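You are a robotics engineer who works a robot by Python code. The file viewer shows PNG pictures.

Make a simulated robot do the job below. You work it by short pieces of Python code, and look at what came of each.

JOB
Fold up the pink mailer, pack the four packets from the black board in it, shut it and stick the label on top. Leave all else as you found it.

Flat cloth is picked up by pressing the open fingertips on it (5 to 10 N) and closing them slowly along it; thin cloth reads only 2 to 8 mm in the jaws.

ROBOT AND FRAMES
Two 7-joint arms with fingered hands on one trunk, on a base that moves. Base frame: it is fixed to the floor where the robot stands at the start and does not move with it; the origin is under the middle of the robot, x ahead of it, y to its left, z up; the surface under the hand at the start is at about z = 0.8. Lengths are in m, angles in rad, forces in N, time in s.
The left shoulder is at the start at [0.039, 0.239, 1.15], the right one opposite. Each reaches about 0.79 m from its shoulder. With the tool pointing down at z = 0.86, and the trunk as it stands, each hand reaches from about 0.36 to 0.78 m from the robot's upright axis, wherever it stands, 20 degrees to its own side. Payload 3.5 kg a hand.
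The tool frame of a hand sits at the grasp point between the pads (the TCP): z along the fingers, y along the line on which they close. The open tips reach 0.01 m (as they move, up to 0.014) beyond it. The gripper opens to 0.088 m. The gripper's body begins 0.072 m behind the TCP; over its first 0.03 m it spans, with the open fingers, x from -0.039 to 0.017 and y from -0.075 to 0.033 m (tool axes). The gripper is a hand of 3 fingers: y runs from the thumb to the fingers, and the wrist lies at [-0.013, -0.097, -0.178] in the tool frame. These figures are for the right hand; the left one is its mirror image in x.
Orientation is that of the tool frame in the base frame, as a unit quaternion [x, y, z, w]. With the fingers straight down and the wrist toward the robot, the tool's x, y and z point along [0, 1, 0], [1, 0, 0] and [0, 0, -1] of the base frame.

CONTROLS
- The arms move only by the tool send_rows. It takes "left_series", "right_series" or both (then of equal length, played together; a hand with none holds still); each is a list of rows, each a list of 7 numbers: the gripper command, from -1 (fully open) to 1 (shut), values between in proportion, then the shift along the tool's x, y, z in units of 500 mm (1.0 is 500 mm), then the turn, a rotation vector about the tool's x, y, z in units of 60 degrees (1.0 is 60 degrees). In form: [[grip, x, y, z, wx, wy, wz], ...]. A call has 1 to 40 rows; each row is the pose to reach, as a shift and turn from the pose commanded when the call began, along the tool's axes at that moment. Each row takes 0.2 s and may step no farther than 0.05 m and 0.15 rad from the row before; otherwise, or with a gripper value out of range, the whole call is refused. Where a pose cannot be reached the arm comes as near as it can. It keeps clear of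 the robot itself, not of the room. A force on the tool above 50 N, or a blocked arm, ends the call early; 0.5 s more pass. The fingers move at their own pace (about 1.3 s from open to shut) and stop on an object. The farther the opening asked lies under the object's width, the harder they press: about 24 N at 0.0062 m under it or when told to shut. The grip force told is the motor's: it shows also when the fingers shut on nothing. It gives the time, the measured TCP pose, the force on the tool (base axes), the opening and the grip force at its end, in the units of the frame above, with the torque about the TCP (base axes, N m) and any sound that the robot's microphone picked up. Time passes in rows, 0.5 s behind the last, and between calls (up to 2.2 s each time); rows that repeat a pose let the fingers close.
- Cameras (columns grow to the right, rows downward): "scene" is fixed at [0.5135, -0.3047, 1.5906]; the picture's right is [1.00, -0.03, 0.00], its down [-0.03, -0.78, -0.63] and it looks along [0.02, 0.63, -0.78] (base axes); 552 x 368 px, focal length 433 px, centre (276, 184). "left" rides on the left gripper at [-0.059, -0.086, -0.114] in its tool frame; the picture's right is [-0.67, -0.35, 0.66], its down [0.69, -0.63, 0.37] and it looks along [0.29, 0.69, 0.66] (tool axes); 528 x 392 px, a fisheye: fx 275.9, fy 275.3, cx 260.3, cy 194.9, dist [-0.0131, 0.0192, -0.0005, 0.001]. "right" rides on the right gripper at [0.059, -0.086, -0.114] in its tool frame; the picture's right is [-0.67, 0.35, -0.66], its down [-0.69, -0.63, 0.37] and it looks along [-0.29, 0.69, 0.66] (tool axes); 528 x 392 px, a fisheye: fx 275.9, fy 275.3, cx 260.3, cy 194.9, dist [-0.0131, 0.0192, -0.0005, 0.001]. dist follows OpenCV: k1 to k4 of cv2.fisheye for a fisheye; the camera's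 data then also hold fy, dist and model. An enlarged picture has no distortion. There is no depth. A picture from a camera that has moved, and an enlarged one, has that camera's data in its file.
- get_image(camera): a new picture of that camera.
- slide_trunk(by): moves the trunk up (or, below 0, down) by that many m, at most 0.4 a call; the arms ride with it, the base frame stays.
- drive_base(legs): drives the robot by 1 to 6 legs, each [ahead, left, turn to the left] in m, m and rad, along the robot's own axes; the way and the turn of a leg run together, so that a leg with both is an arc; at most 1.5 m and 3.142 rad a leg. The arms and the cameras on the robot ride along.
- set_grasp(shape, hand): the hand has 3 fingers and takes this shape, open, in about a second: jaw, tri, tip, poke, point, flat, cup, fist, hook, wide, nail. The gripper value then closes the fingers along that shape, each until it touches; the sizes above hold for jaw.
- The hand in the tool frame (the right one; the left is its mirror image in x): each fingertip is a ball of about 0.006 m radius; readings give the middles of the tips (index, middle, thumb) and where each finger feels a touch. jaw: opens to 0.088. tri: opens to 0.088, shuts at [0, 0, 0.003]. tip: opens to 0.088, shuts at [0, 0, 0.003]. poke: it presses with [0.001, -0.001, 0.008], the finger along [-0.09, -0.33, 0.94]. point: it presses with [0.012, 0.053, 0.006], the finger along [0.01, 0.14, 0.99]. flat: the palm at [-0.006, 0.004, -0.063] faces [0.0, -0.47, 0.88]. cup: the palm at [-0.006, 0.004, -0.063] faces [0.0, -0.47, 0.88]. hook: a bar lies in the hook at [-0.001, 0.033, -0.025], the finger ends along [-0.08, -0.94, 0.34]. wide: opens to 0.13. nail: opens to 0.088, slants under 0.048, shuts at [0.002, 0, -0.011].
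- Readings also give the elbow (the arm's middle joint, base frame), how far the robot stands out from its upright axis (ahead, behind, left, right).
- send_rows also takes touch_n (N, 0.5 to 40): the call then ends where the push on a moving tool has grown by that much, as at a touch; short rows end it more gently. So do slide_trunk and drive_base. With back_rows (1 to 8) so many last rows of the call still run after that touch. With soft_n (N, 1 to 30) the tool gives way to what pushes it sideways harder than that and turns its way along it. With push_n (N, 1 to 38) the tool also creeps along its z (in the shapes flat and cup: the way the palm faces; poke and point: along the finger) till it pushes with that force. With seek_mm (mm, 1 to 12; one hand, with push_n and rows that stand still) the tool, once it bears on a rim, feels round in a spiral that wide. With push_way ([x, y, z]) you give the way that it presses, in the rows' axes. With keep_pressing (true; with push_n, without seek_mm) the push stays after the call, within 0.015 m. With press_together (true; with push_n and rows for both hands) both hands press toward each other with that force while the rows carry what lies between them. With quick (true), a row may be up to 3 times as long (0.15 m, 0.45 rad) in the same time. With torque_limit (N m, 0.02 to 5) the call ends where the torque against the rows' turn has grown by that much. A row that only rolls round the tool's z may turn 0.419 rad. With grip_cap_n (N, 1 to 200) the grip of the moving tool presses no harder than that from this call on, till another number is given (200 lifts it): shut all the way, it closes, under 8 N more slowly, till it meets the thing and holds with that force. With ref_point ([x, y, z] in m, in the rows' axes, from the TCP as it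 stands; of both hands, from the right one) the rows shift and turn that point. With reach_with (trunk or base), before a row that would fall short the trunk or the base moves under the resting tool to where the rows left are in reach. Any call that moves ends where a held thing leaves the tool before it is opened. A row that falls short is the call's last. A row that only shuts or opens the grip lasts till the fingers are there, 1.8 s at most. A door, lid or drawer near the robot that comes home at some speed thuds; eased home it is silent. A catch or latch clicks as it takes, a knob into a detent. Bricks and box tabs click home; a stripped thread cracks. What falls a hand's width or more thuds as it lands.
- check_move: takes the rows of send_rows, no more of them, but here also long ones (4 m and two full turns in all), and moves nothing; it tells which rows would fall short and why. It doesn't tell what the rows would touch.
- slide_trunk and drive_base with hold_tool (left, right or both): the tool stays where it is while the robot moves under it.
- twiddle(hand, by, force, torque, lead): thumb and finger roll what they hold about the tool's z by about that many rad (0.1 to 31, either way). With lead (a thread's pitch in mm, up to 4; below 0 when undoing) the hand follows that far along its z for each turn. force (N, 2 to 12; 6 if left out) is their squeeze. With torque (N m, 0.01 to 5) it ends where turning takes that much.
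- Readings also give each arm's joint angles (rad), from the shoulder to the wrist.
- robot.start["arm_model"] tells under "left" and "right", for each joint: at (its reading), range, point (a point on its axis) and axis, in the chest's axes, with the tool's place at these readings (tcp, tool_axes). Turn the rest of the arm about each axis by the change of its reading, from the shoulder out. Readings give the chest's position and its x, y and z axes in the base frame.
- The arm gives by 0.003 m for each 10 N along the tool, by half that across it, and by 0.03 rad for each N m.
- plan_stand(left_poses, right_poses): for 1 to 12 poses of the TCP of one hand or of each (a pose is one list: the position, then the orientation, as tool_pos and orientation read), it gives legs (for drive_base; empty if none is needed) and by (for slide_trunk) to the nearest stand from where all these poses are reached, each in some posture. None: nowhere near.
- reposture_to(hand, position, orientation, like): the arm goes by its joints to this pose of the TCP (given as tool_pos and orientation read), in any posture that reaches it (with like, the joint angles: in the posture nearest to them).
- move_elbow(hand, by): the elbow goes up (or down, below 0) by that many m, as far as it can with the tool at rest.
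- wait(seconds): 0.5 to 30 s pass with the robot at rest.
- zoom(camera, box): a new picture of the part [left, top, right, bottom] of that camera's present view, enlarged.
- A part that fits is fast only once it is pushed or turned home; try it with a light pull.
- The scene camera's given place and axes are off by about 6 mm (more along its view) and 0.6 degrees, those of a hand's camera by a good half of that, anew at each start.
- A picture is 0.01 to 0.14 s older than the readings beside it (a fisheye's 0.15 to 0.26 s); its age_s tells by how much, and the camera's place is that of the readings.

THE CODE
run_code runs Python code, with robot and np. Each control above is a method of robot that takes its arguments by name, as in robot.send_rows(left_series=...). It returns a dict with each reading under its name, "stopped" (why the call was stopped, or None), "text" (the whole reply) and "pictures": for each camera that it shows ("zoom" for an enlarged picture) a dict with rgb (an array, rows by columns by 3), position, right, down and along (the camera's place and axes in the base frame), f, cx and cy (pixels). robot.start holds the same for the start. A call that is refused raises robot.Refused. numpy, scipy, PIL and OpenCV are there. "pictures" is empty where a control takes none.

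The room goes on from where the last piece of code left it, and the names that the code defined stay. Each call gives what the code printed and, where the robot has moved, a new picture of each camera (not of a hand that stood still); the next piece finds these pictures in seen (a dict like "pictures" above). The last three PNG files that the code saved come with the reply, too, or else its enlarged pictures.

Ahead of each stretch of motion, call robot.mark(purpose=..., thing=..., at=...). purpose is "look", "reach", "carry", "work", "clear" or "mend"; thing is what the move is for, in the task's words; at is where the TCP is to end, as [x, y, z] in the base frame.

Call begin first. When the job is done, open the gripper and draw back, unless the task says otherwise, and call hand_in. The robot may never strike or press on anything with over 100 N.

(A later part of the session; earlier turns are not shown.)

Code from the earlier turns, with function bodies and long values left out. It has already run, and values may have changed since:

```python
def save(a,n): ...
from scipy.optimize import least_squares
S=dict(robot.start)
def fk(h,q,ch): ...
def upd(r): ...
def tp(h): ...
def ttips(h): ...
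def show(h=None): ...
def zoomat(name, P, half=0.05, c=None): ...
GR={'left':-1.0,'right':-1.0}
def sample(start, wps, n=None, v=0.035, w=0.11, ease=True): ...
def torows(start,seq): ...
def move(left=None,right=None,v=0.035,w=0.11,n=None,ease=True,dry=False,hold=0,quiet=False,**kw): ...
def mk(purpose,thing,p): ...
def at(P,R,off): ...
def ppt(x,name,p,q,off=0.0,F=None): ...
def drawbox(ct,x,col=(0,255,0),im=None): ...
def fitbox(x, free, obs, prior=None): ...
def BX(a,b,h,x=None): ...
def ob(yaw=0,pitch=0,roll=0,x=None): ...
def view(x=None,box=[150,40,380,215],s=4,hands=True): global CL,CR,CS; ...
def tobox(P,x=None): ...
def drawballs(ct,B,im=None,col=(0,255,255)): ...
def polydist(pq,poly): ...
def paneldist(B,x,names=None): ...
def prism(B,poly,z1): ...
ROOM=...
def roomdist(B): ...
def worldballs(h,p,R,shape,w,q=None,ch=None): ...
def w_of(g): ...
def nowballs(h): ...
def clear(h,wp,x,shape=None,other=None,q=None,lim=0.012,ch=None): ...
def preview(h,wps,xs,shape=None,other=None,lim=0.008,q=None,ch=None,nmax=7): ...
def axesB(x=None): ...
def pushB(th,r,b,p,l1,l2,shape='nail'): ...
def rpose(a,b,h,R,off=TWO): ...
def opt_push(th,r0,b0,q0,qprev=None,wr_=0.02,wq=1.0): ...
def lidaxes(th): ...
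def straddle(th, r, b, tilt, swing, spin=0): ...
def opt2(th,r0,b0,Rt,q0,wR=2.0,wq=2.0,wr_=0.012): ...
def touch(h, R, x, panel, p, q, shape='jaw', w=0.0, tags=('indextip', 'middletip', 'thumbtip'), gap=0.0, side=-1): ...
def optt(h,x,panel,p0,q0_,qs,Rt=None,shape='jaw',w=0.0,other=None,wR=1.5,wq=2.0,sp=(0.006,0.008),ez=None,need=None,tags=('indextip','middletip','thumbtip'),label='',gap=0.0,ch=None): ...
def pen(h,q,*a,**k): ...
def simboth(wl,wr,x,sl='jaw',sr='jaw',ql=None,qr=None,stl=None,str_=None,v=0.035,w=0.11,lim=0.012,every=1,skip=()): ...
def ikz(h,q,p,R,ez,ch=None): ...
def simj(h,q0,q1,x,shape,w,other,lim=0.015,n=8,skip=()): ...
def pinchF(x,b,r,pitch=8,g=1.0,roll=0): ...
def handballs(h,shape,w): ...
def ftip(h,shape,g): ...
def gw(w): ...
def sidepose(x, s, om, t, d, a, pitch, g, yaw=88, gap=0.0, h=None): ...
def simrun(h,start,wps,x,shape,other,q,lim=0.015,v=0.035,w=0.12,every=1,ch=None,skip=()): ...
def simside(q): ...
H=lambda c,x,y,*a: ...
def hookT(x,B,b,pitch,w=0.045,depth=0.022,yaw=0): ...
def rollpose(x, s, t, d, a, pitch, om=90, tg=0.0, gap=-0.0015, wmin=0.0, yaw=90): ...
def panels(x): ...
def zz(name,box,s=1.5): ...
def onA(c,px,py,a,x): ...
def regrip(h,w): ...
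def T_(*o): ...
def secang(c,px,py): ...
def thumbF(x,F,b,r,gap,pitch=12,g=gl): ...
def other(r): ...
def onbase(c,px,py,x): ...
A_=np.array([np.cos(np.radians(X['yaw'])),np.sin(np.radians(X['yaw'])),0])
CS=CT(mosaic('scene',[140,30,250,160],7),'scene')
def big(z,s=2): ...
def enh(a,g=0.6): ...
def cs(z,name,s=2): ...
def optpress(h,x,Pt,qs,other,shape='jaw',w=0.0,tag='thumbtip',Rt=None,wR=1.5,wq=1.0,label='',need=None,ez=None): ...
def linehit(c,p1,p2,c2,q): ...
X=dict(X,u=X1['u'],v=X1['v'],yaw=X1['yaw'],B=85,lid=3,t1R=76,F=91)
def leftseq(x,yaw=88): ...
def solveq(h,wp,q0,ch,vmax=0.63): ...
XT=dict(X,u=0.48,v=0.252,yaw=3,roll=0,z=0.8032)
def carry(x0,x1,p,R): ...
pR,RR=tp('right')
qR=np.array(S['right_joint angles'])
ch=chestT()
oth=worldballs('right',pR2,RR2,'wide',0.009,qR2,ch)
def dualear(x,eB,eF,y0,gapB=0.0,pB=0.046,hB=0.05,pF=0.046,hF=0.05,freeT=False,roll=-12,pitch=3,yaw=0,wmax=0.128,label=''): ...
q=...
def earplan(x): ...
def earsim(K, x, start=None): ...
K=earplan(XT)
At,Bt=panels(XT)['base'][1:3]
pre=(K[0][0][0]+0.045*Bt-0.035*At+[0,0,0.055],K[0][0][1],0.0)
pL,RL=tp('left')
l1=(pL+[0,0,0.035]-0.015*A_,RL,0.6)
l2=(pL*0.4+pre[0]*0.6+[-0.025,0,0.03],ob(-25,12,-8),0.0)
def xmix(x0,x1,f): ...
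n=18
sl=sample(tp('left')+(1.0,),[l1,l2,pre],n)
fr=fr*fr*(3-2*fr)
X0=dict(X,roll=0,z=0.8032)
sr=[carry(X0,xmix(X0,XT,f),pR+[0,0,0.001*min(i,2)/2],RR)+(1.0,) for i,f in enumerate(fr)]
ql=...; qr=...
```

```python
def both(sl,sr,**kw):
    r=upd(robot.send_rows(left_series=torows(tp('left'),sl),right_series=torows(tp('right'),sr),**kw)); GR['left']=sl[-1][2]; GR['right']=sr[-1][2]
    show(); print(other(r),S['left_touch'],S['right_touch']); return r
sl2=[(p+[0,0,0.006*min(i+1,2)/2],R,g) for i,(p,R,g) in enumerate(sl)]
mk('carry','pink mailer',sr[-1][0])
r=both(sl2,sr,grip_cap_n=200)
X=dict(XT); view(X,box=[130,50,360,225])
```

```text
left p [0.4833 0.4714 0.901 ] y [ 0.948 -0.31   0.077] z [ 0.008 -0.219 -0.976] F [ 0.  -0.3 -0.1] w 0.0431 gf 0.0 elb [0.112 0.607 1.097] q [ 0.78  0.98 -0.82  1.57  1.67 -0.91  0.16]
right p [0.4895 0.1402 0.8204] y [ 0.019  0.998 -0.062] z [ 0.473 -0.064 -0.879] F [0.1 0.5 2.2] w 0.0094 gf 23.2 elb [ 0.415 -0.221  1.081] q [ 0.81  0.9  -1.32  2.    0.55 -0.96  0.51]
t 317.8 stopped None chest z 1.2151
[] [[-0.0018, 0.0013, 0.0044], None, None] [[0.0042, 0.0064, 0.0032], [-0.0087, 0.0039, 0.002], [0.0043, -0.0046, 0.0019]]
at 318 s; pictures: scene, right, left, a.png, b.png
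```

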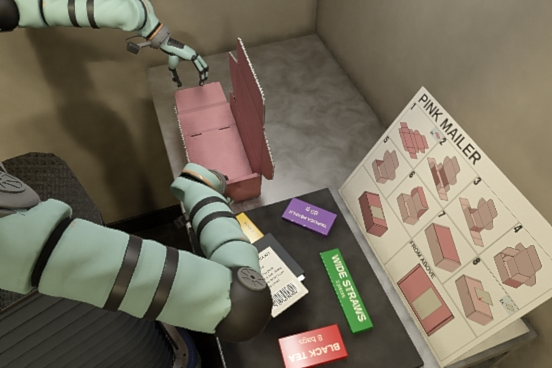

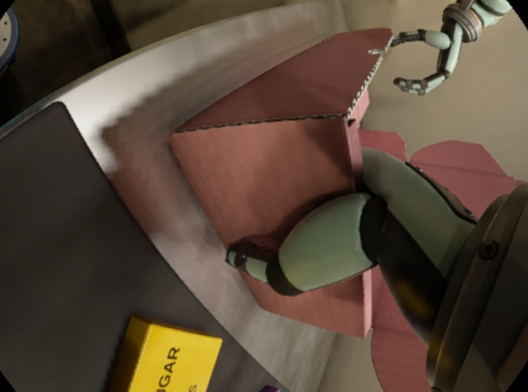

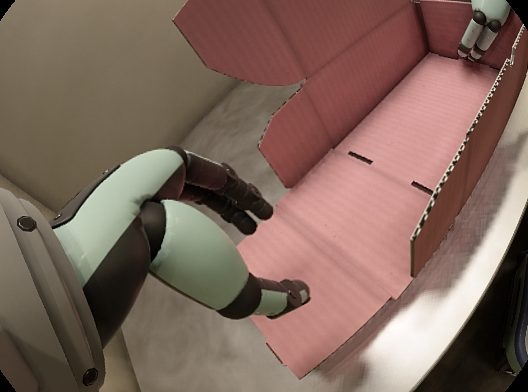

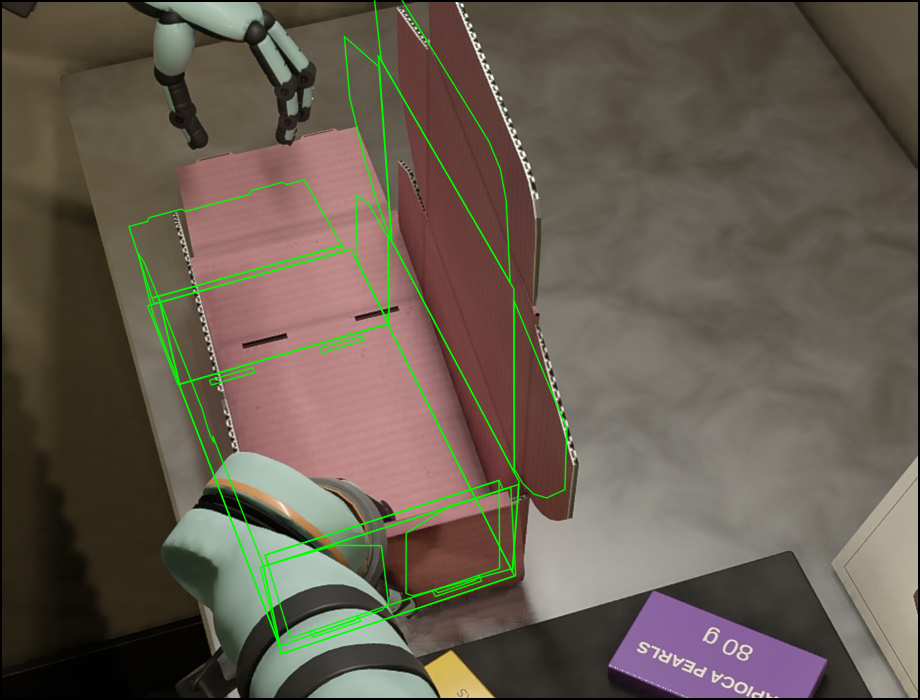

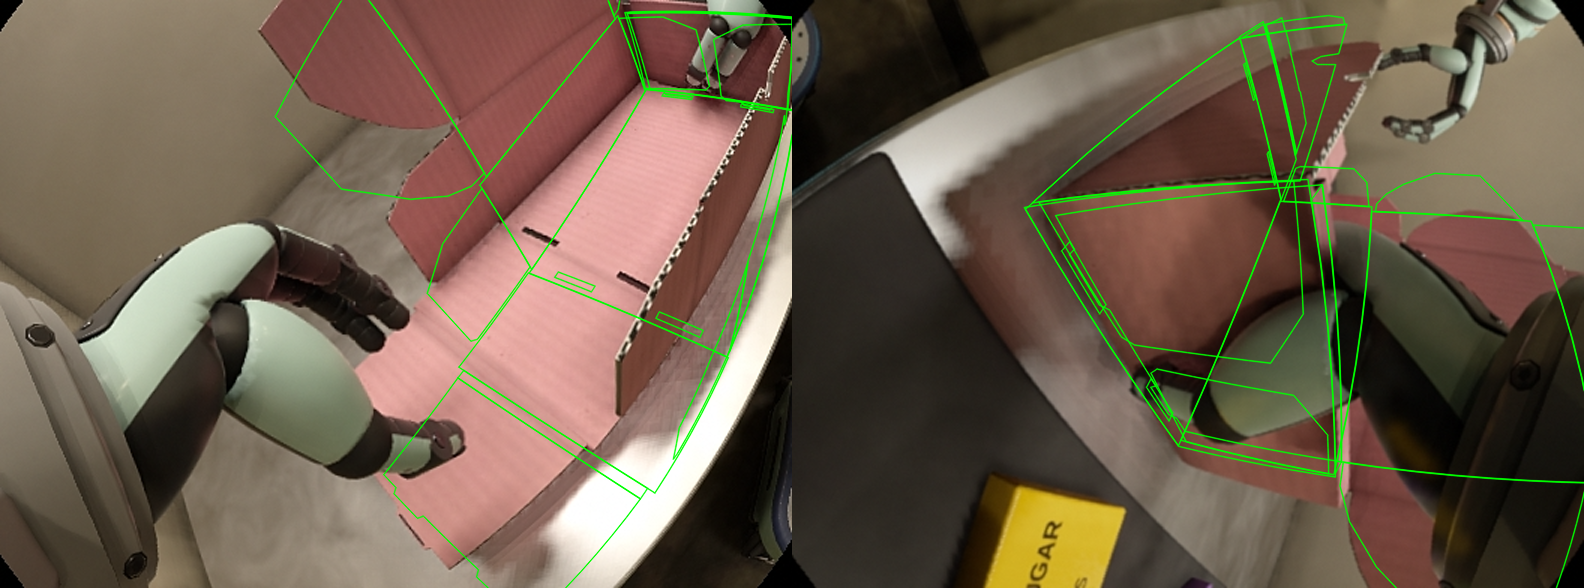

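```python
obs=[(CS,243,345,'base',-0.051,0.107),(CS,287,335,'base',-0.0225,0.107),(CS,355,319,'base',0.0225,0.107),(CS,398,309,'base',0.051,0.107),
(CL,523,229,'base',0.051,0.107),(CL,558,243,'base',0.0225,0.107),(CL,618,274,'base',-0.0225,0.107),(CL,645,80,'base',0.0698,-0.1055),
(CR,1048-792,198,'oR',0.0,-0.0698,-0.003),(CR,1308-792,177,'oR',0.0787,-0.0698,-0.003),(CR,1340-792,506,'oR',0.0787,0.0698,-0.003),(CS,523,580,'oR',0,0.0698,-0.003),
(CS,177,168,'iL',0.0765,-0.063),(CS,358,128,'iL',0.0765,0.063),(CL,451,568,'iL',0.0765,-0.063),
(CL,617,414,'eFL',0.061,0.003),(CL,618,358,'eFL',0.065,0.059),(CL,434,282,'eBL',0.061,0.003),(CL,388,220,'eBL',0.065,0.007),(CL,260,30,'dL',0.069,0.103),(CL,310,102,'dL',0.069,0.059)]
obs[-3]=(CL,388,218,'eBL',0.065,0.059)
X=fitbox(X,['u','v','z','yaw','roll','pitch','oL','F','B','lid'],obs,{'F':(90,2),'B':(85,2),'oL':(0,3),'lid':(3,2)})
save(drawbox(CS,X),'a.png'); save(np.hstack([drawbox(CL,X),drawbox(CR,X)]),'b.png')
print([ppt(X,'base',a,b,-0.003)[2] for a,b in ((-.07,-.116),(.07,-.116),(-.07,.116),(.07,.116))], ppt(X,'iL',0.0765,0,-0.003))
```

```text
{'u': 0.4929, 'v': 0.2496, 'z': 0.8178, 'yaw': -3.2, 'F': 89.6, 'pitch': -2.3, 'roll': 4.9, 'B': 84.8, 'lid': 2.7, 'eBR': 90, 'eFR': 92, 'oR': 90, 'tR': 180, 'tuck': 2, 't1R': 76, 'oL': 0.0} res mm [1.3 1.  0.4 0.7 0.4 1.2 0.8 1.7 4.3 0.6 4.3 2.  0.6 0.4 3.  1.5 1.5 1.3 1.5 1.  0.5]
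[np.float64(0.8021037657578367), np.float64(0.807722216712395), np.float64(0.8219045274742893), np.float64(0.8275229784288476)] [0.5074 0.523  0.8382]
at 318 s; pictures: a.png, b.png
```

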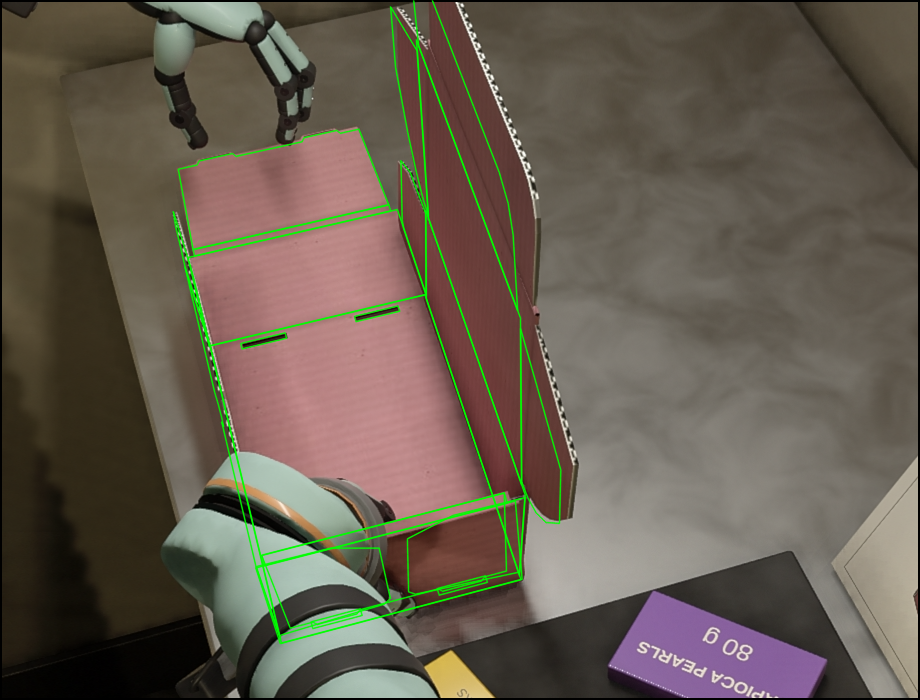

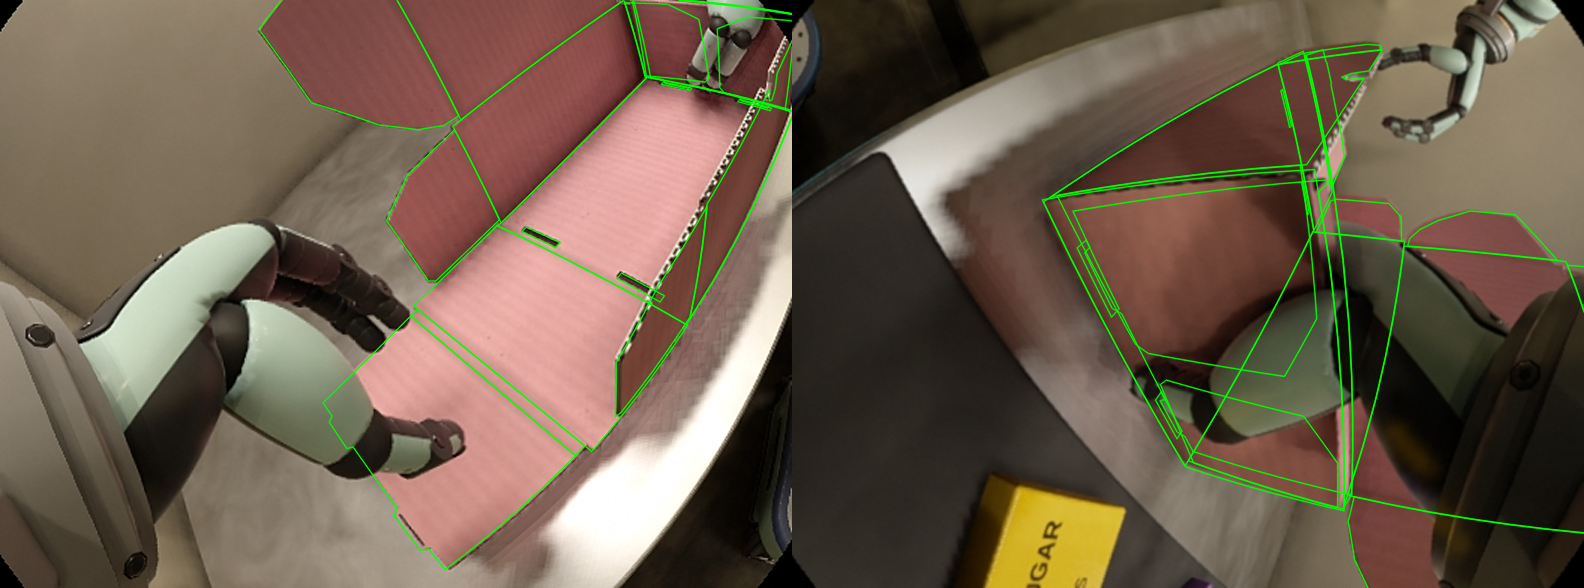

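```python
K=earplan(X); At,Bt=panels(X)['base'][1:3]
oth=nowballs('right'); ql=np.array(S['left_joint angles'])
a0=(K[0][0][0]+0.04*Bt+0.002*At+[0,0,0.008],K[0][0][1],K[0][0][2])
simrun('left',tp('left')+(-1.0,),[a0,K[0][0]],X,'wide',oth,ql,lim=0.015,v=0.02)
```

```text
0 None cost 0.0 [0.046 0.17  0.077] [-22.   5. -12.] 0.092 [ 0.006  0.046  0.054 -0.019] [0.066 0.083 0.046 0.072]
 36 None cost 0.0 [0.006 0.175 0.077] [-28.   4. -12.] 0.1 [-0.     0.046  0.054 -0.01 ] [0.036 0.097 0.049 0.032]
w 0.12109953985843346 -26.311298863981925
 76 6 cost 0.0 [-0.028  0.139  0.075] [-12.   3. -12.] 0.105 [-0.     0.048  0.053 -0.009] [-0.     0.046  0.055 -0.015]
 82 48 cost 0.6 [-0.009  0.133  0.08 ] [-14.   4. -12.] 0.064 [ 0.     0.048  0.052 -0.009] [-0.     0.044  0.053 -0.009]
 92 88 cost 0.1 [-0.     0.117  0.079] [ -1.   5. -12.] 0.04 [ 0.     0.046  0.052 -0.009] [-0.     0.046  0.053 -0.009]
 115 113 cost 0.1 [-0.     0.097  0.077] [  1.   5. -12.] 0.04 [-0.     0.046  0.052 -0.009] [ 0.     0.046  0.053 -0.009]
 138 138 cost 0.1 [-0.     0.079  0.075] [  1.   5. -12.] 0.056 [-0.     0.046  0.052 -0.009] [ 0.     0.046  0.053 -0.009]
 156 156 cost 0.0 [-0.     0.068  0.074] [  0.   4. -12.] 0.078 [-0.     0.046  0.052 -0.009] [ 0.     0.046  0.053 -0.009]
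0.0 [ 0.8  0.9 -0.8  1.5  1.7 -0.9  0.1] [0.12 0.6  1.1 ] []
0.0 [ 0.8  0.9 -0.8  1.4  1.7 -0.9  0. ] [0.14 0.59 1.09] []
0.0 [ 0.9  0.8 -0.8  1.3  1.8 -1.  -0. ] [0.16 0.58 1.09] []
0.0 [ 0.9  0.7 -0.8  1.2  1.8 -1.  -0.1] [0.18 0.56 1.09] []
0.0 [ 0.9  0.7 -0.8  1.2  1.8 -1.  -0.1] [0.19 0.56 1.09] [(12, 'indextip', 'eBL'), (13, 'index', 'eBL')]
0.0 [ 0.9  0.7 -0.9  1.2  1.8 -1.  -0.1] [0.19 0.56 1.08] [(8, 'index', 'eBL'), (10, 'indextip', 'eBL')]
0.0 [ 0.9  0.7 -0.9  1.2  1.7 -0.9 -0. ] [0.19 0.55 1.08] [(6, 'index', 'eBL'), (10, 'indextip', 'eBL'), (13, 'middle', 'eBL')]
at 318 s; pictures: none, as the robot has not moved
```

```python
mk('reach','left ears of the pink mailer',K[0][0][0])
upd(robot.set_grasp(shape='wide',hand='left')); GR['left']=-1.0
r=move(left=[a0,K[0][0]],v=0.022)
mk('work','left ears of the pink mailer',K[2][0][0])
r=move(left=[K[1][0],K[2][0]],v=0.013)
show('right'); X['eBL']=72; view(X,box=[130,50,360,225])
```

```text
7 rows
left p [0.5472 0.4187 0.8813] y [ 0.91  -0.405  0.085] z [-0.008 -0.223 -0.975] F [-0.6  0.4 -0.1] w 0.0917 gf 0.1 elb [0.183 0.558 1.08 ] q [ 0.92  0.71 -0.86  1.27  1.71 -0.95 -0.01]
t 321.2 stopped None chest z 1.2151
   ['right_touch: [[0.0044, 0.005, 0.0022], [-0.0092, 0.0061, 0.0016], [0.0043, -0.0042, 0.0009]]', "left joints allow a turn about the tool's z of: [0.873, -2.443]"]
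8 rows
left p [0.4693 0.4081 0.8802] y [ 0.879 -0.472  0.059] z [-0.049 -0.214 -0.975] F [ 1.9  3.4 -1.2] w 0.1236 gf 0.2 elb [0.127 0.593 1.083] q [ 0.78  0.89 -0.86  1.62  1.66 -0.96  0.11]
t 323.3 stopped None chest z 1.2128
   ['left_touch: [[-0.0076, 0.0693, -0.01], -, -]', 'right_touch: [[0.0051, 0.0056, 0.002], [-0.0093, 0.0061, 0.0018], [0.0034, -0.0042, 0.0012]]', "left joints allow a turn about the tool's z of: [1.92, -1.92]"]
right p [0.49   0.1387 0.8215] y [ 0.011  0.999 -0.046] z [ 0.479 -0.046 -0.877] F [-2.5 -4.5  4.9] w 0.0093 gf 24.2 elb [ 0.413 -0.223  1.077] q [ 0.8   0.91 -1.32  2.01  0.52 -0.94  0.5 ]
t 323.3 stopped None chest z 1.2128
at 324 s; pictures: scene, left, a.png, b.png
```

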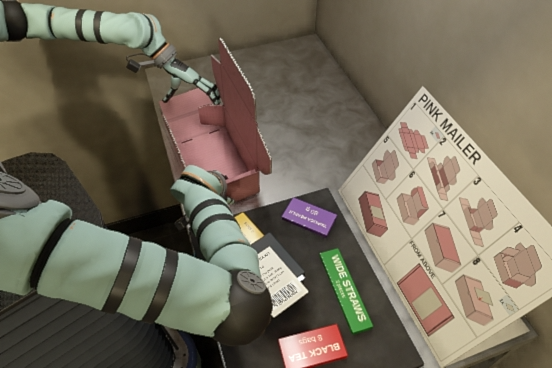

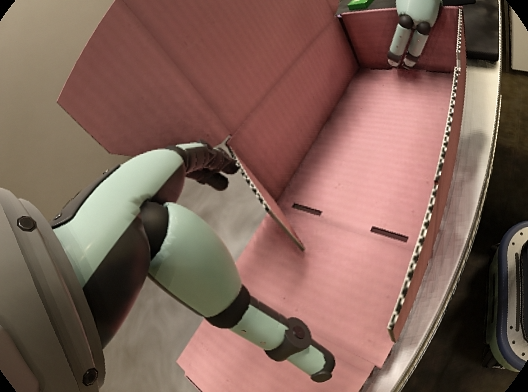

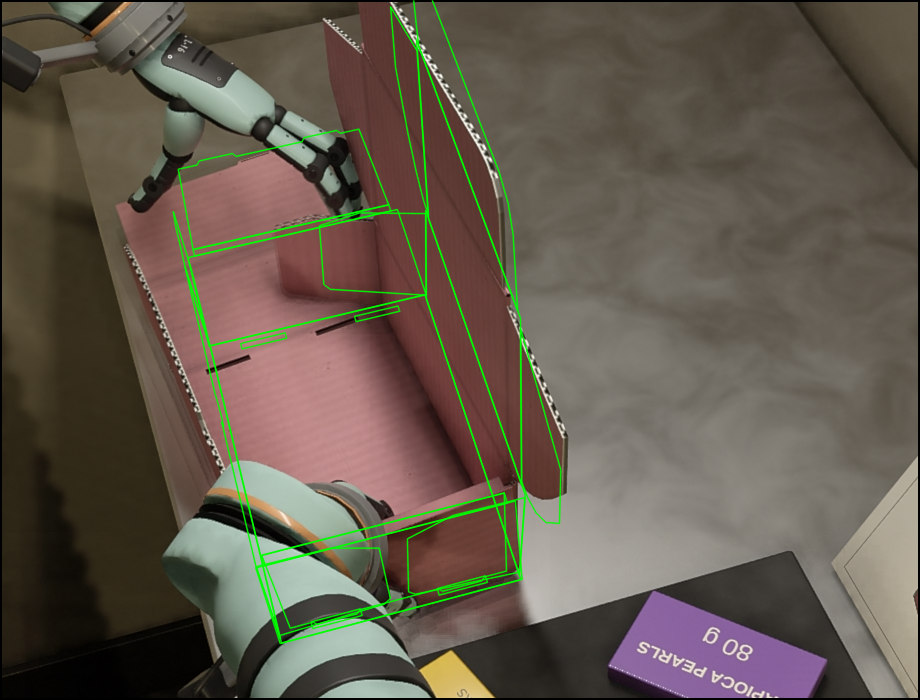

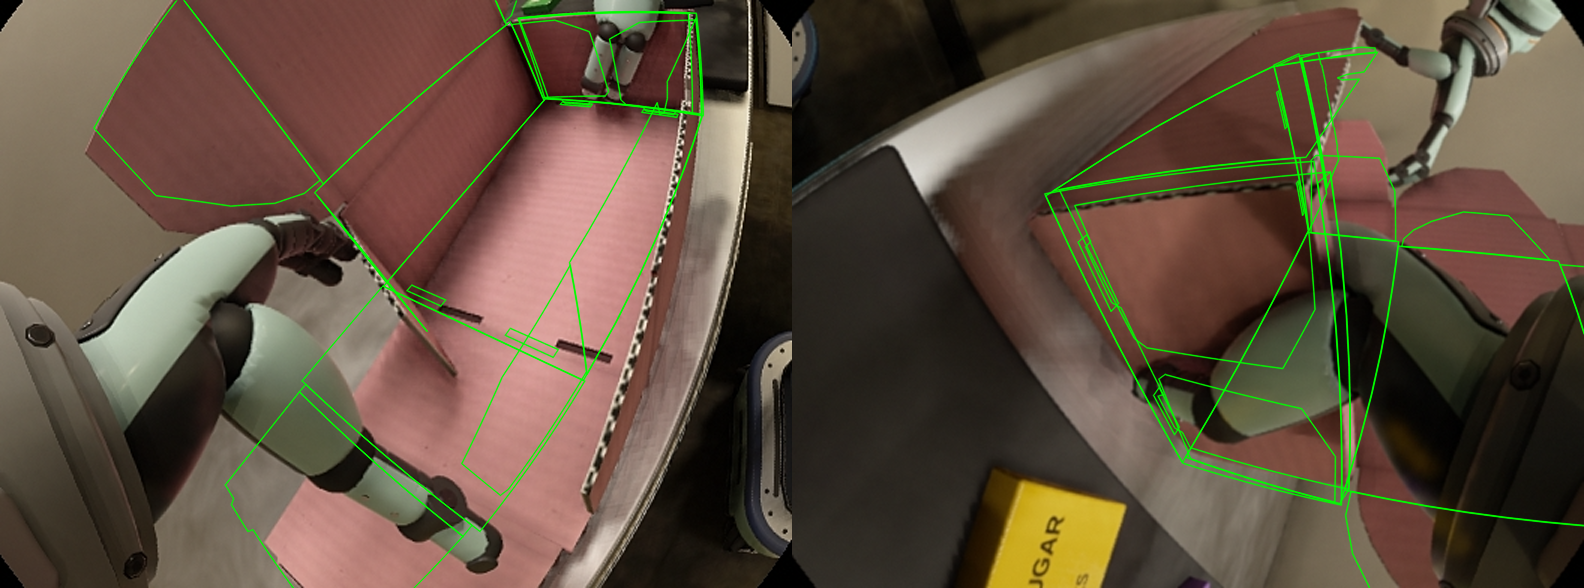

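```python
obs=[(CS,207,372,'base',-0.051,0.107),(CS,250,358,'base',-0.0225,0.107),(CS,317,333,'base',0.0225,0.107),
(CL,482,319,'base',0.0225,0.107),(CL,557,344,'base',-0.0225,0.107),(CL,611,359,'base',-0.051,0.107),
(CR,1033-792,215,'oR',0.0,-0.0698,-0.003),(CR,1303-792,187,'oR',0.0787,-0.0698,-0.003),(CS,520,580,'oR',0,0.0698,-0.003),
(CS,116,206,'iL',0.0765,-0.063),(CL,590,511,'eFL',0.061,0.003),(CL,586,490,'eFL',0.065,0.059),(CS,124,247,'eFL',0.065,0.059),(CL,457,376,'eBL',0.061,0.003),(CS,283,293,'eBL',0.061,0.003),(CS,276,228,'eBL',0.065,0.059),(CL,85,152,'dL',0.069,0.103),(CS,324,19,'dL',0.069,0.103)]
X=fitbox(X,['u','v','z','yaw','roll','pitch','oL','F','B','lid','eBL'],obs,{'F':(90,2),'B':(85,2),'oL':(0,3),'lid':(3,2)})
save(drawbox(CS,X),'a.png'); save(np.hstack([drawbox(CL,X),drawbox(CR,X)]),'b.png')
def inpanel(P,k,x=None):
    o,d,l,n=panels(x or X)[k]; c=np.array(P)-o; return np.round(np.c_[c@d,c@l,c@n],4)
print([ppt(X,'base',a,b,-0.003)[2] for a,b in ((-.07,-.116),(.07,-.116),(-.07,.116),(.07,.116))]); print(inpanel(ttips('left'),'eBL'),inpanel(ttips('left'),'eFL'))
```

```text
{'u': 0.4797, 'v': 0.2471, 'z': 0.8151, 'yaw': 3.6, 'F': 89.3, 'pitch': -3.1, 'roll': 3.1, 'B': 85.6, 'lid': 2.7, 'eBR': 90, 'eFR': 92, 'oR': 90, 'tR': 180, 'tuck': 2, 't1R': 76, 'oL': 0.2, 'eBL': 59.0} res mm [1.  0.8 1.  1.  0.8 1.1 5.2 0.8 3.5 1.  2.3 1.6 1.8 2.5 4.9 0.2 0.2 0.5]
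[np.float64(0.802059294014158), np.float64(0.8096303278320265), np.float64(0.8145872192760566), np.float64(0.8221582530939251)]
[[ 0.0217  0.0694 -0.0078]
 [ 0.0212  0.0644 -0.0204]
 [ 0.1557  0.0528 -0.0138]] [[0.0179 0.0688 0.1313]
 [0.0285 0.0631 0.1377]
 [0.092  0.0621 0.0184]]
at 324 s; pictures: a.png, b.png
```

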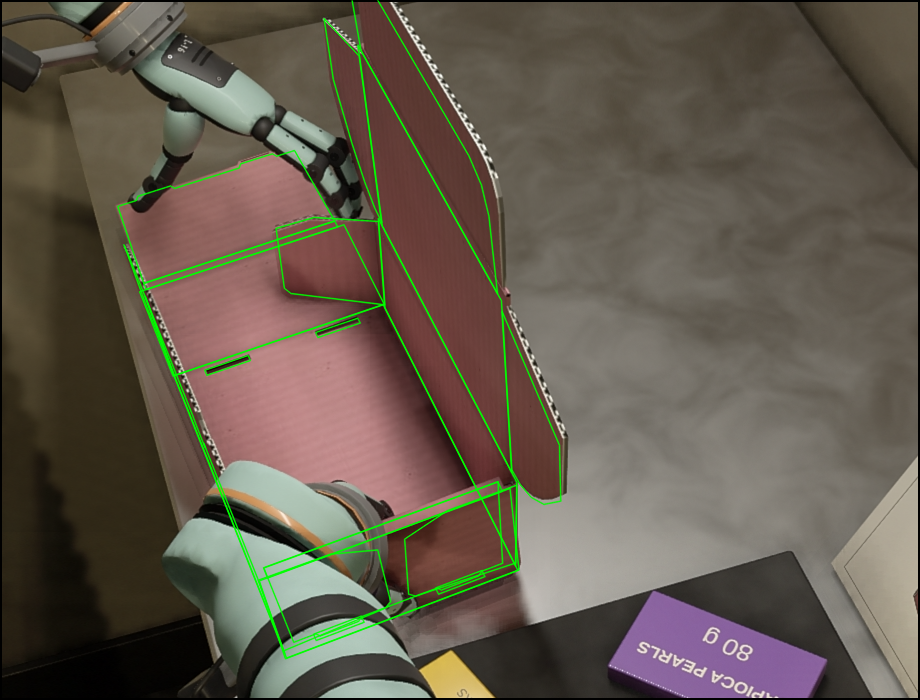

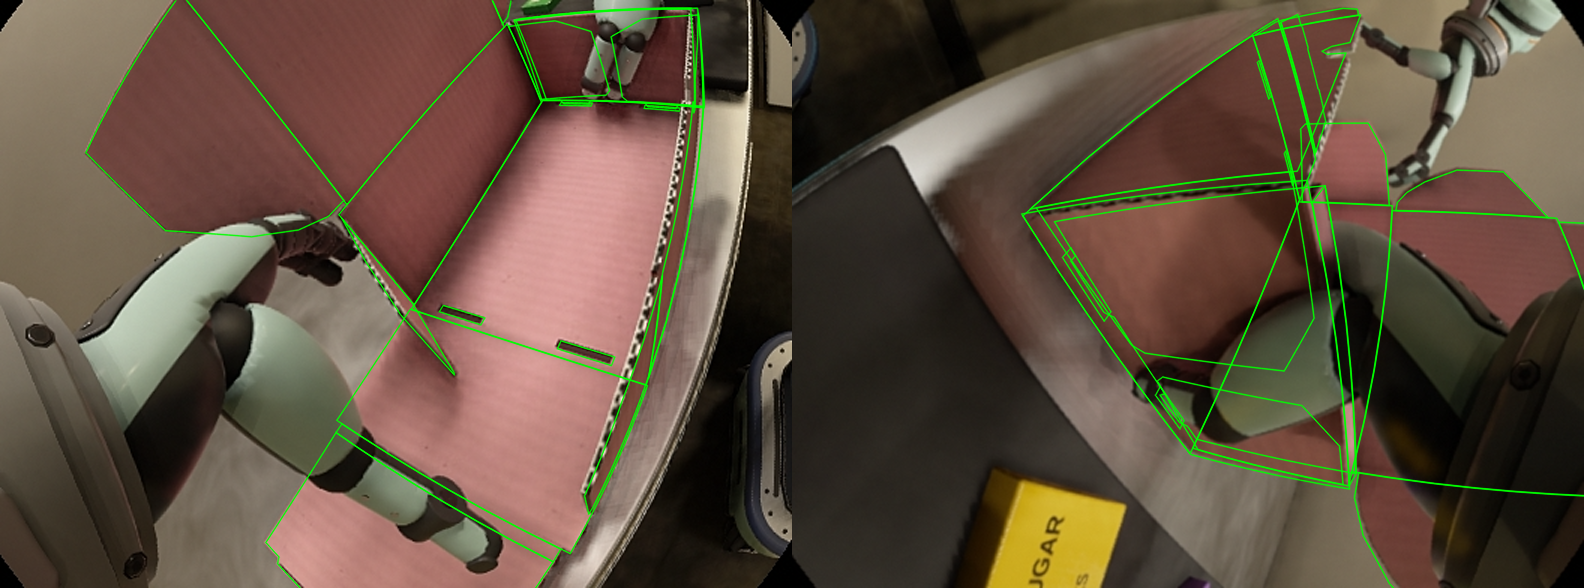

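```python
def twotip(x,Pf,Pt,roll=-12):
    a_,b_=panels(dict(x,roll=0,pitch=0))['base'][1:3]; d=Pf-Pt; w=np.linalg.norm(d)-0.012
    for _ in range(3):
        f,t=ftip('left','wide',gw(min(w,0.13))); w+=np.linalg.norm(d)-np.linalg.norm(f-t)
    w=min(w,0.13); f,t=ftip('left','wide',gw(w))
    o=least_squares(lambda y:ob(y[0],y[1],roll,x)@(f-t)/np.linalg.norm(f-t)-d/np.linalg.norm(d),[0,0]); R=ob(o.x[0],o.x[1],roll,x); print('  w %.3f'%w,np.round(o.x))
    return ((Pf+Pt)/2-R@(f+t)/2,R,gw(w))
def eB_(e,p,h,s): return ppt(dict(X,eBL=e),'eBL',p,h,s)
def eF_(e,p,h,s): return ppt(dict(X,eFL=e),'eFL',p,h,s)
P1=twotip(X,eB_(30,0.030,0.064,-0.016),eF_(0,0.098,0.06,0.022))
P2=twotip(X,eB_(32,0.053,0.057,-0.015),eF_(0,0.098,0.058,0.000))
P3=twotip(X,eB_(50,0.054,0.056,-0.013),eF_(0,0.084,0.056,-0.016))
K2=[(P1,dict(X,eBL=30)),(P2,dict(X,eBL=32)),(P3,dict(X,eBL=50))]
for eB,eF,yw in ((54,4,-5),(66,48,-5),(90,87,0),(115,113,0),(138,138,0),(156,156,0)):
    xx=dict(X,eBL=eB,eFL=eF); Pf=ppt(xx,'eBL',0.05,0.052,-0.01); Pt=ppt(xx,'eFL',0.05,0.052,-0.01)
    y=np.r_[(Pf+Pt)/2,yw,3,-12,np.linalg.norm(Pf-Pt)-0.012]
    y,wp,xx=dualear(X,eB,eF,y,yaw=yw,hB=0.053,hF=0.055 if eF<20 else 0.052,pB=0.052 if eB<90 else 0.048,pF=0.05 if eB<90 else 0.048); K2.append((wp,xx))
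def earsim(K,x,start,eB0=0,eF0=0):
    seq=sample(start,[k[0] for k in K],v=0.006,w=0.04,ease=False)
    for i,wp in enumerate(seq):
        B,T=worldballs('left',wp[0],wp[1],'wide',w_of(wp[2]))
        if i==0: eB=60;eF=eF0
        eB=max(eB0,eB-10)
        while paneldist(B,dict(x,eBL=eB),['eBL'])['eBL'].min()<0 and eB<175: eB+=1
        while paneldist(B,dict(x,eFL=eF),['eFL'])['eFL'].min()<0 and eF<175: eF+=1
        xx=dict(x,eBL=eB,eFL=eF); F=panels(xx); s=''
        for k,tg in (('eBL','indextip'),('eFL','thumbtip')):
            o,d,l,n=F[k]; c=B[T==tg][-1,:3]-o; s+=' %s p%.3f h%.3f s%.3f d%.3f'%(k,c@d,c@l,c@n,paneldist(B,xx,[k])[k].min())
        if i%2==0 or i==len(seq)-1: print(i,eB,eF,s,'oth %.3f'%min(v.min() for v in paneldist(B,xx,['F','B','lid','dL','base']).values()))
earsim(K2,X,tp('left')+(GR['left'],),30)
```

```text
w 0.125 [-29.   3.]
  w 0.124 [-21.   2.]
  w 0.121 [-19.   4.]
 54 4 cost 0.0 [-0.025  0.152  0.065] [ -4.   4. -12.] 0.113 [-0.     0.052  0.053 -0.011] [-0.     0.05   0.055 -0.015]
 66 48 cost 0.1 [-0.008  0.144  0.073] [ -6.   5. -12.] 0.059 [ 0.     0.052  0.052 -0.009] [-0.     0.05   0.053 -0.009]
 90 87 cost 0.1 [-0.001  0.12   0.073] [  0.   5. -12.] 0.036 [-0.     0.048  0.052 -0.009] [ 0.     0.048  0.053 -0.009]
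 115 113 cost 0.2 [-0.001  0.098  0.071] [  1.   5. -12.] 0.035 [-0.     0.048  0.052 -0.009] [ 0.     0.048  0.053 -0.009]
 138 138 cost 0.1 [-0.002  0.079  0.07 ] [  1.   5. -12.] 0.053 [-0.     0.048  0.052 -0.009] [ 0.     0.048  0.053 -0.009]
 156 156 cost 0.1 [-0.001  0.068  0.069] [  0.   5. -12.] 0.076 [-0.     0.048  0.052 -0.009] [ 0.     0.048  0.053 -0.009]
0 50 0  eBL p0.023 h0.066 s-0.012 d0.003 eFL p0.095 h0.061 s0.020 d0.030 oth 0.016
2 35 0  eBL p0.032 h0.064 s-0.013 d0.001 eFL p0.098 h0.059 s0.015 d0.030 oth 0.022
4 35 0  eBL p0.045 h0.060 s-0.013 d0.001 eFL p0.098 h0.058 s0.004 d0.027 oth 0.034
6 43 0  eBL p0.049 h0.058 s-0.012 d0.001 eFL p0.092 h0.057 s-0.006 d0.021 oth 0.040
8 53 0  eBL p0.051 h0.058 s-0.010 d0.000 eFL p0.084 h0.056 s-0.016 d0.015 oth 0.044
10 53 0  eBL p0.051 h0.056 s-0.010 d0.000 eFL p0.073 h0.055 s-0.016 d0.007 oth 0.045
12 54 0  eBL p0.050 h0.054 s-0.012 d0.001 eFL p0.063 h0.053 s-0.016 d0.001 oth 0.046
14 54 3  eBL p0.050 h0.052 s-0.012 d0.000 eFL p0.052 h0.052 s-0.018 d0.000 oth 0.045
16 59 24  eBL p0.050 h0.047 s-0.009 d0.000 eFL p0.043 h0.048 s-0.014 d0.001 oth 0.039
18 66 48  eBL p0.052 h0.050 s-0.009 d0.000 eFL p0.049 h0.050 s-0.010 d0.001 oth 0.040
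20 77 67  eBL p0.049 h0.050 s-0.009 d0.000 eFL p0.046 h0.051 s-0.009 d0.000 oth 0.038
22 89 86  eBL p0.048 h0.050 s-0.009 d0.000 eFL p0.048 h0.051 s-0.010 d0.001 oth 0.037
24 103 100  eBL p0.047 h0.050 s-0.010 d0.001 eFL p0.047 h0.051 s-0.009 d0.000 oth 0.037
26 116 114  eBL p0.049 h0.050 s-0.009 d0.000 eFL p0.048 h0.051 s-0.009 d0.000 oth 0.036
28 131 130  eBL p0.049 h0.050 s-0.010 d0.001 eFL p0.047 h0.050 s-0.009 d0.000 oth 0.033
30 147 147  eBL p0.050 h0.051 s-0.009 d0.000 eFL p0.048 h0.050 s-0.009 d0.000 oth 0.027
31 156 156  eBL p0.051 h0.051 s-0.009 d0.000 eFL p0.048 h0.050 s-0.009 d0.000 oth 0.022
at 324 s; pictures: none, as the robot has not moved
```

```python
P1=twotip(X,eB_(30,0.030,0.064,-0.019),eF_(0,0.100,0.06,0.022))
P2=twotip(X,eB_(32,0.053,0.057,-0.018),eF_(0,0.099,0.058,0.002))
mk('work','left ears of the pink mailer',P3[0])
r=move(left=[P1,P2,P3],v=0.012)
show('right'); X['eBL']=53; view(X,box=[130,50,360,225])
```

```text
w 0.128 [-29.   3.]
  w 0.125 [-20.   2.]
6 rows
left p [0.4423 0.4136 0.8728] y [ 0.962 -0.263  0.068] z [ 0.009 -0.219 -0.976] F [0.2 0.3 0.1] w 0.1243 gf 15.1 elb [0.089 0.602 1.076] q [ 0.66  0.96 -0.85  1.82  1.31 -0.88  0.53]
t 325.6 stopped None chest z 1.2128
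   ['right_touch: [[0.0042, 0.0051, 0.0024], [-0.0096, 0.0048, 0.0025], [0.0045, -0.0051, 0.0007]]', "left joints allow a turn about the tool's z of: [4.363, -1.745]"]
right p [0.4902 0.1392 0.8205] y [ 0.022  0.998 -0.063] z [ 0.474 -0.066 -0.878] F [-0.1 -0.5  2.4] w 0.0099 gf 23.6 elb [ 0.415 -0.22   1.075] q [ 0.81  0.9  -1.32  2.    0.55 -0.97  0.51]
t 325.6 stopped None chest z 1.2128
at 326 s; pictures: scene, left, a.png, b.png
```

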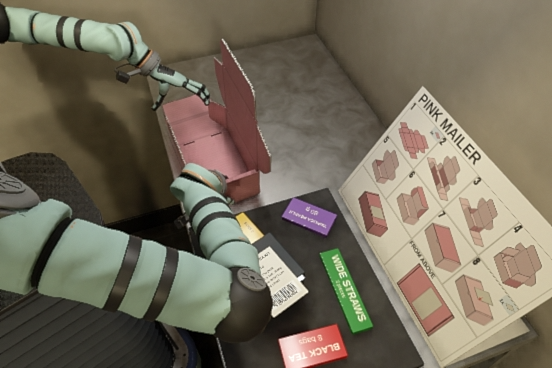

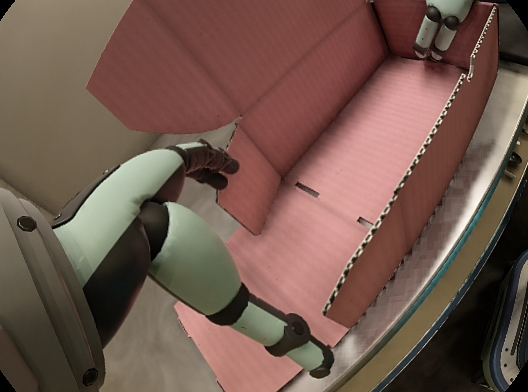

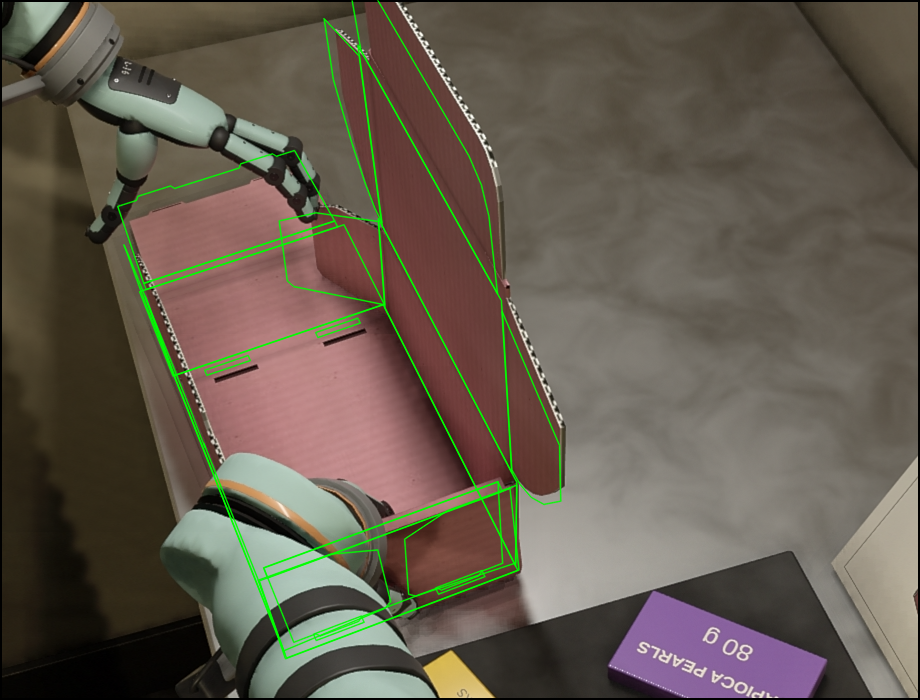

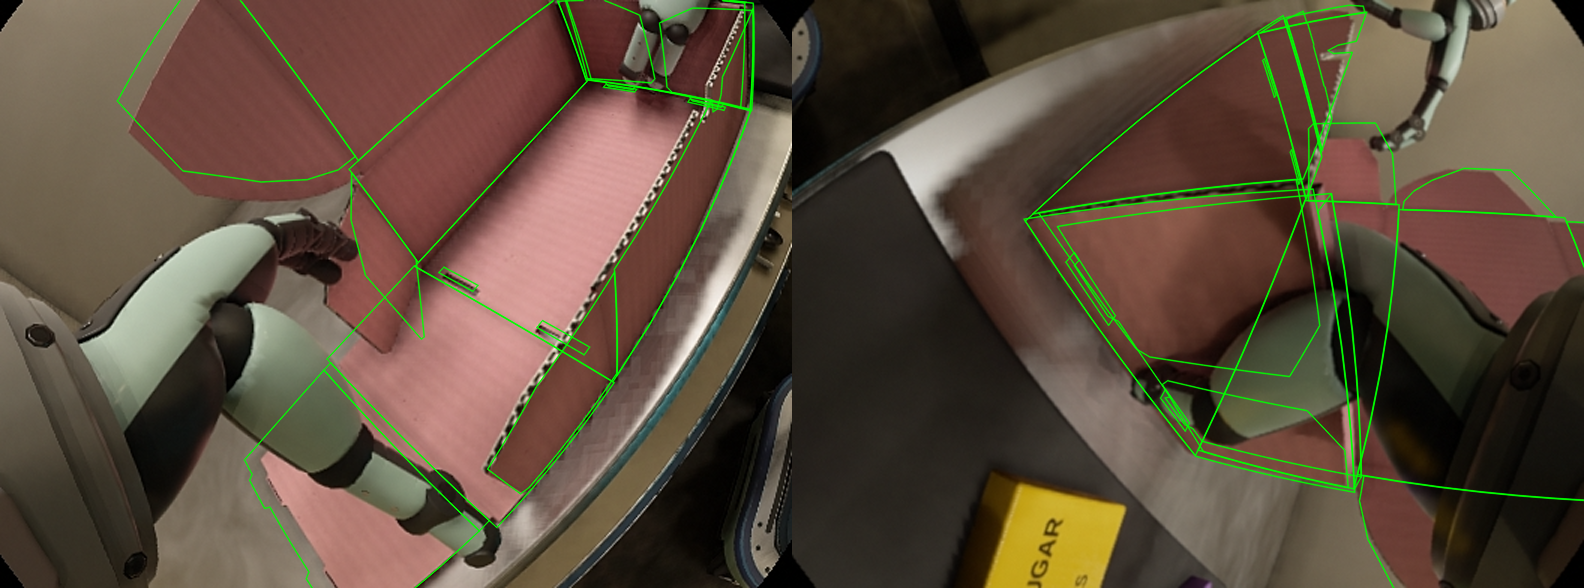

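```python
obs=[(CS,215,381,'base',-0.051,0.107),(CS,258,367,'base',-0.0225,0.107),(CS,324,344,'base',0.0225,0.107),(CS,365,331,'base',0.051,0.107),
(CL,445,276,'base',0.051,0.107),(CL,478,295,'base',0.0225,0.107),(CL,537,328,'base',-0.0225,0.107),
(CR,1036-792,213,'oR',0.0,-0.0698,-0.003),(CS,521,572,'oR',0,0.0698,-0.003),
(CS,129,222,'iL',0.0765,-0.063),(CL,262,459,'iL',0.0765,0.063),(CL,486,471,'eFL',0.065,0.059),(CL,523,491,'eFL',0.061,0.003),(CL,390,351,'eBL',0.061,0.003),(CS,322,276,'eBL',0.061,0.003),(CL,325,300,'eBL',0.065,0.059),(CL,128,131,'dL',0.069,0.103),(CS,336,29,'dL',0.069,0.103)]
X=fitbox(dict(X,eBL=30),['u','v','z','yaw','roll','pitch','oL','F','B','lid','eBL'],obs,{'F':(90,2),'B':(85,2),'oL':(0,3),'lid':(3,2)})
save(drawbox(CS,X),'a.png'); save(np.hstack([drawbox(CL,X),drawbox(CR,X)]),'b.png')
print([ppt(X,'base',a,b,-0.003)[2] for a,b in ((-.07,-.116),(.07,-.116),(-.07,.116),(.07,.116))]); print(inpanel(ttips('left'),'eBL'),inpanel(ttips('left'),'eFL'))
zl=zoomat('left',ttips('left')[0],0.045); cl=cs(zl,'left'); save(drawbox(cl,X),'c.png')
```

```text
{'u': 0.4818, 'v': 0.2468, 'z': 0.8105, 'yaw': 2.9, 'F': 89.4, 'pitch': -2.6, 'roll': 0.4, 'B': 84.6, 'lid': 3.3, 'eBR': 90, 'eFR': 92, 'oR': 90, 'tR': 180, 'tuck': 2, 't1R': 76, 'oL': 0.5, 'eBL': 29.6} res mm [1.1 0.9 0.3 0.7 0.2 0.4 1.1 5.4 1.8 1.4 0.7 1.8 2.5 1.2 1.1 0.7 1.3 1.1]
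[np.float64(0.8035187596191898), np.float64(0.8098695779572854), np.float64(0.8051367446892189), np.float64(0.8114875630273145)]
[[0.0527 0.07   0.0203]
 [0.0614 0.0666 0.0091]
 [0.1516 0.0539 0.1027]] [[ 0.0357  0.0727  0.1035]
 [ 0.0489  0.0687  0.1085]
 [ 0.0811  0.0693 -0.018 ]]
at 326 s; pictures: a.png, b.png, c.png
```

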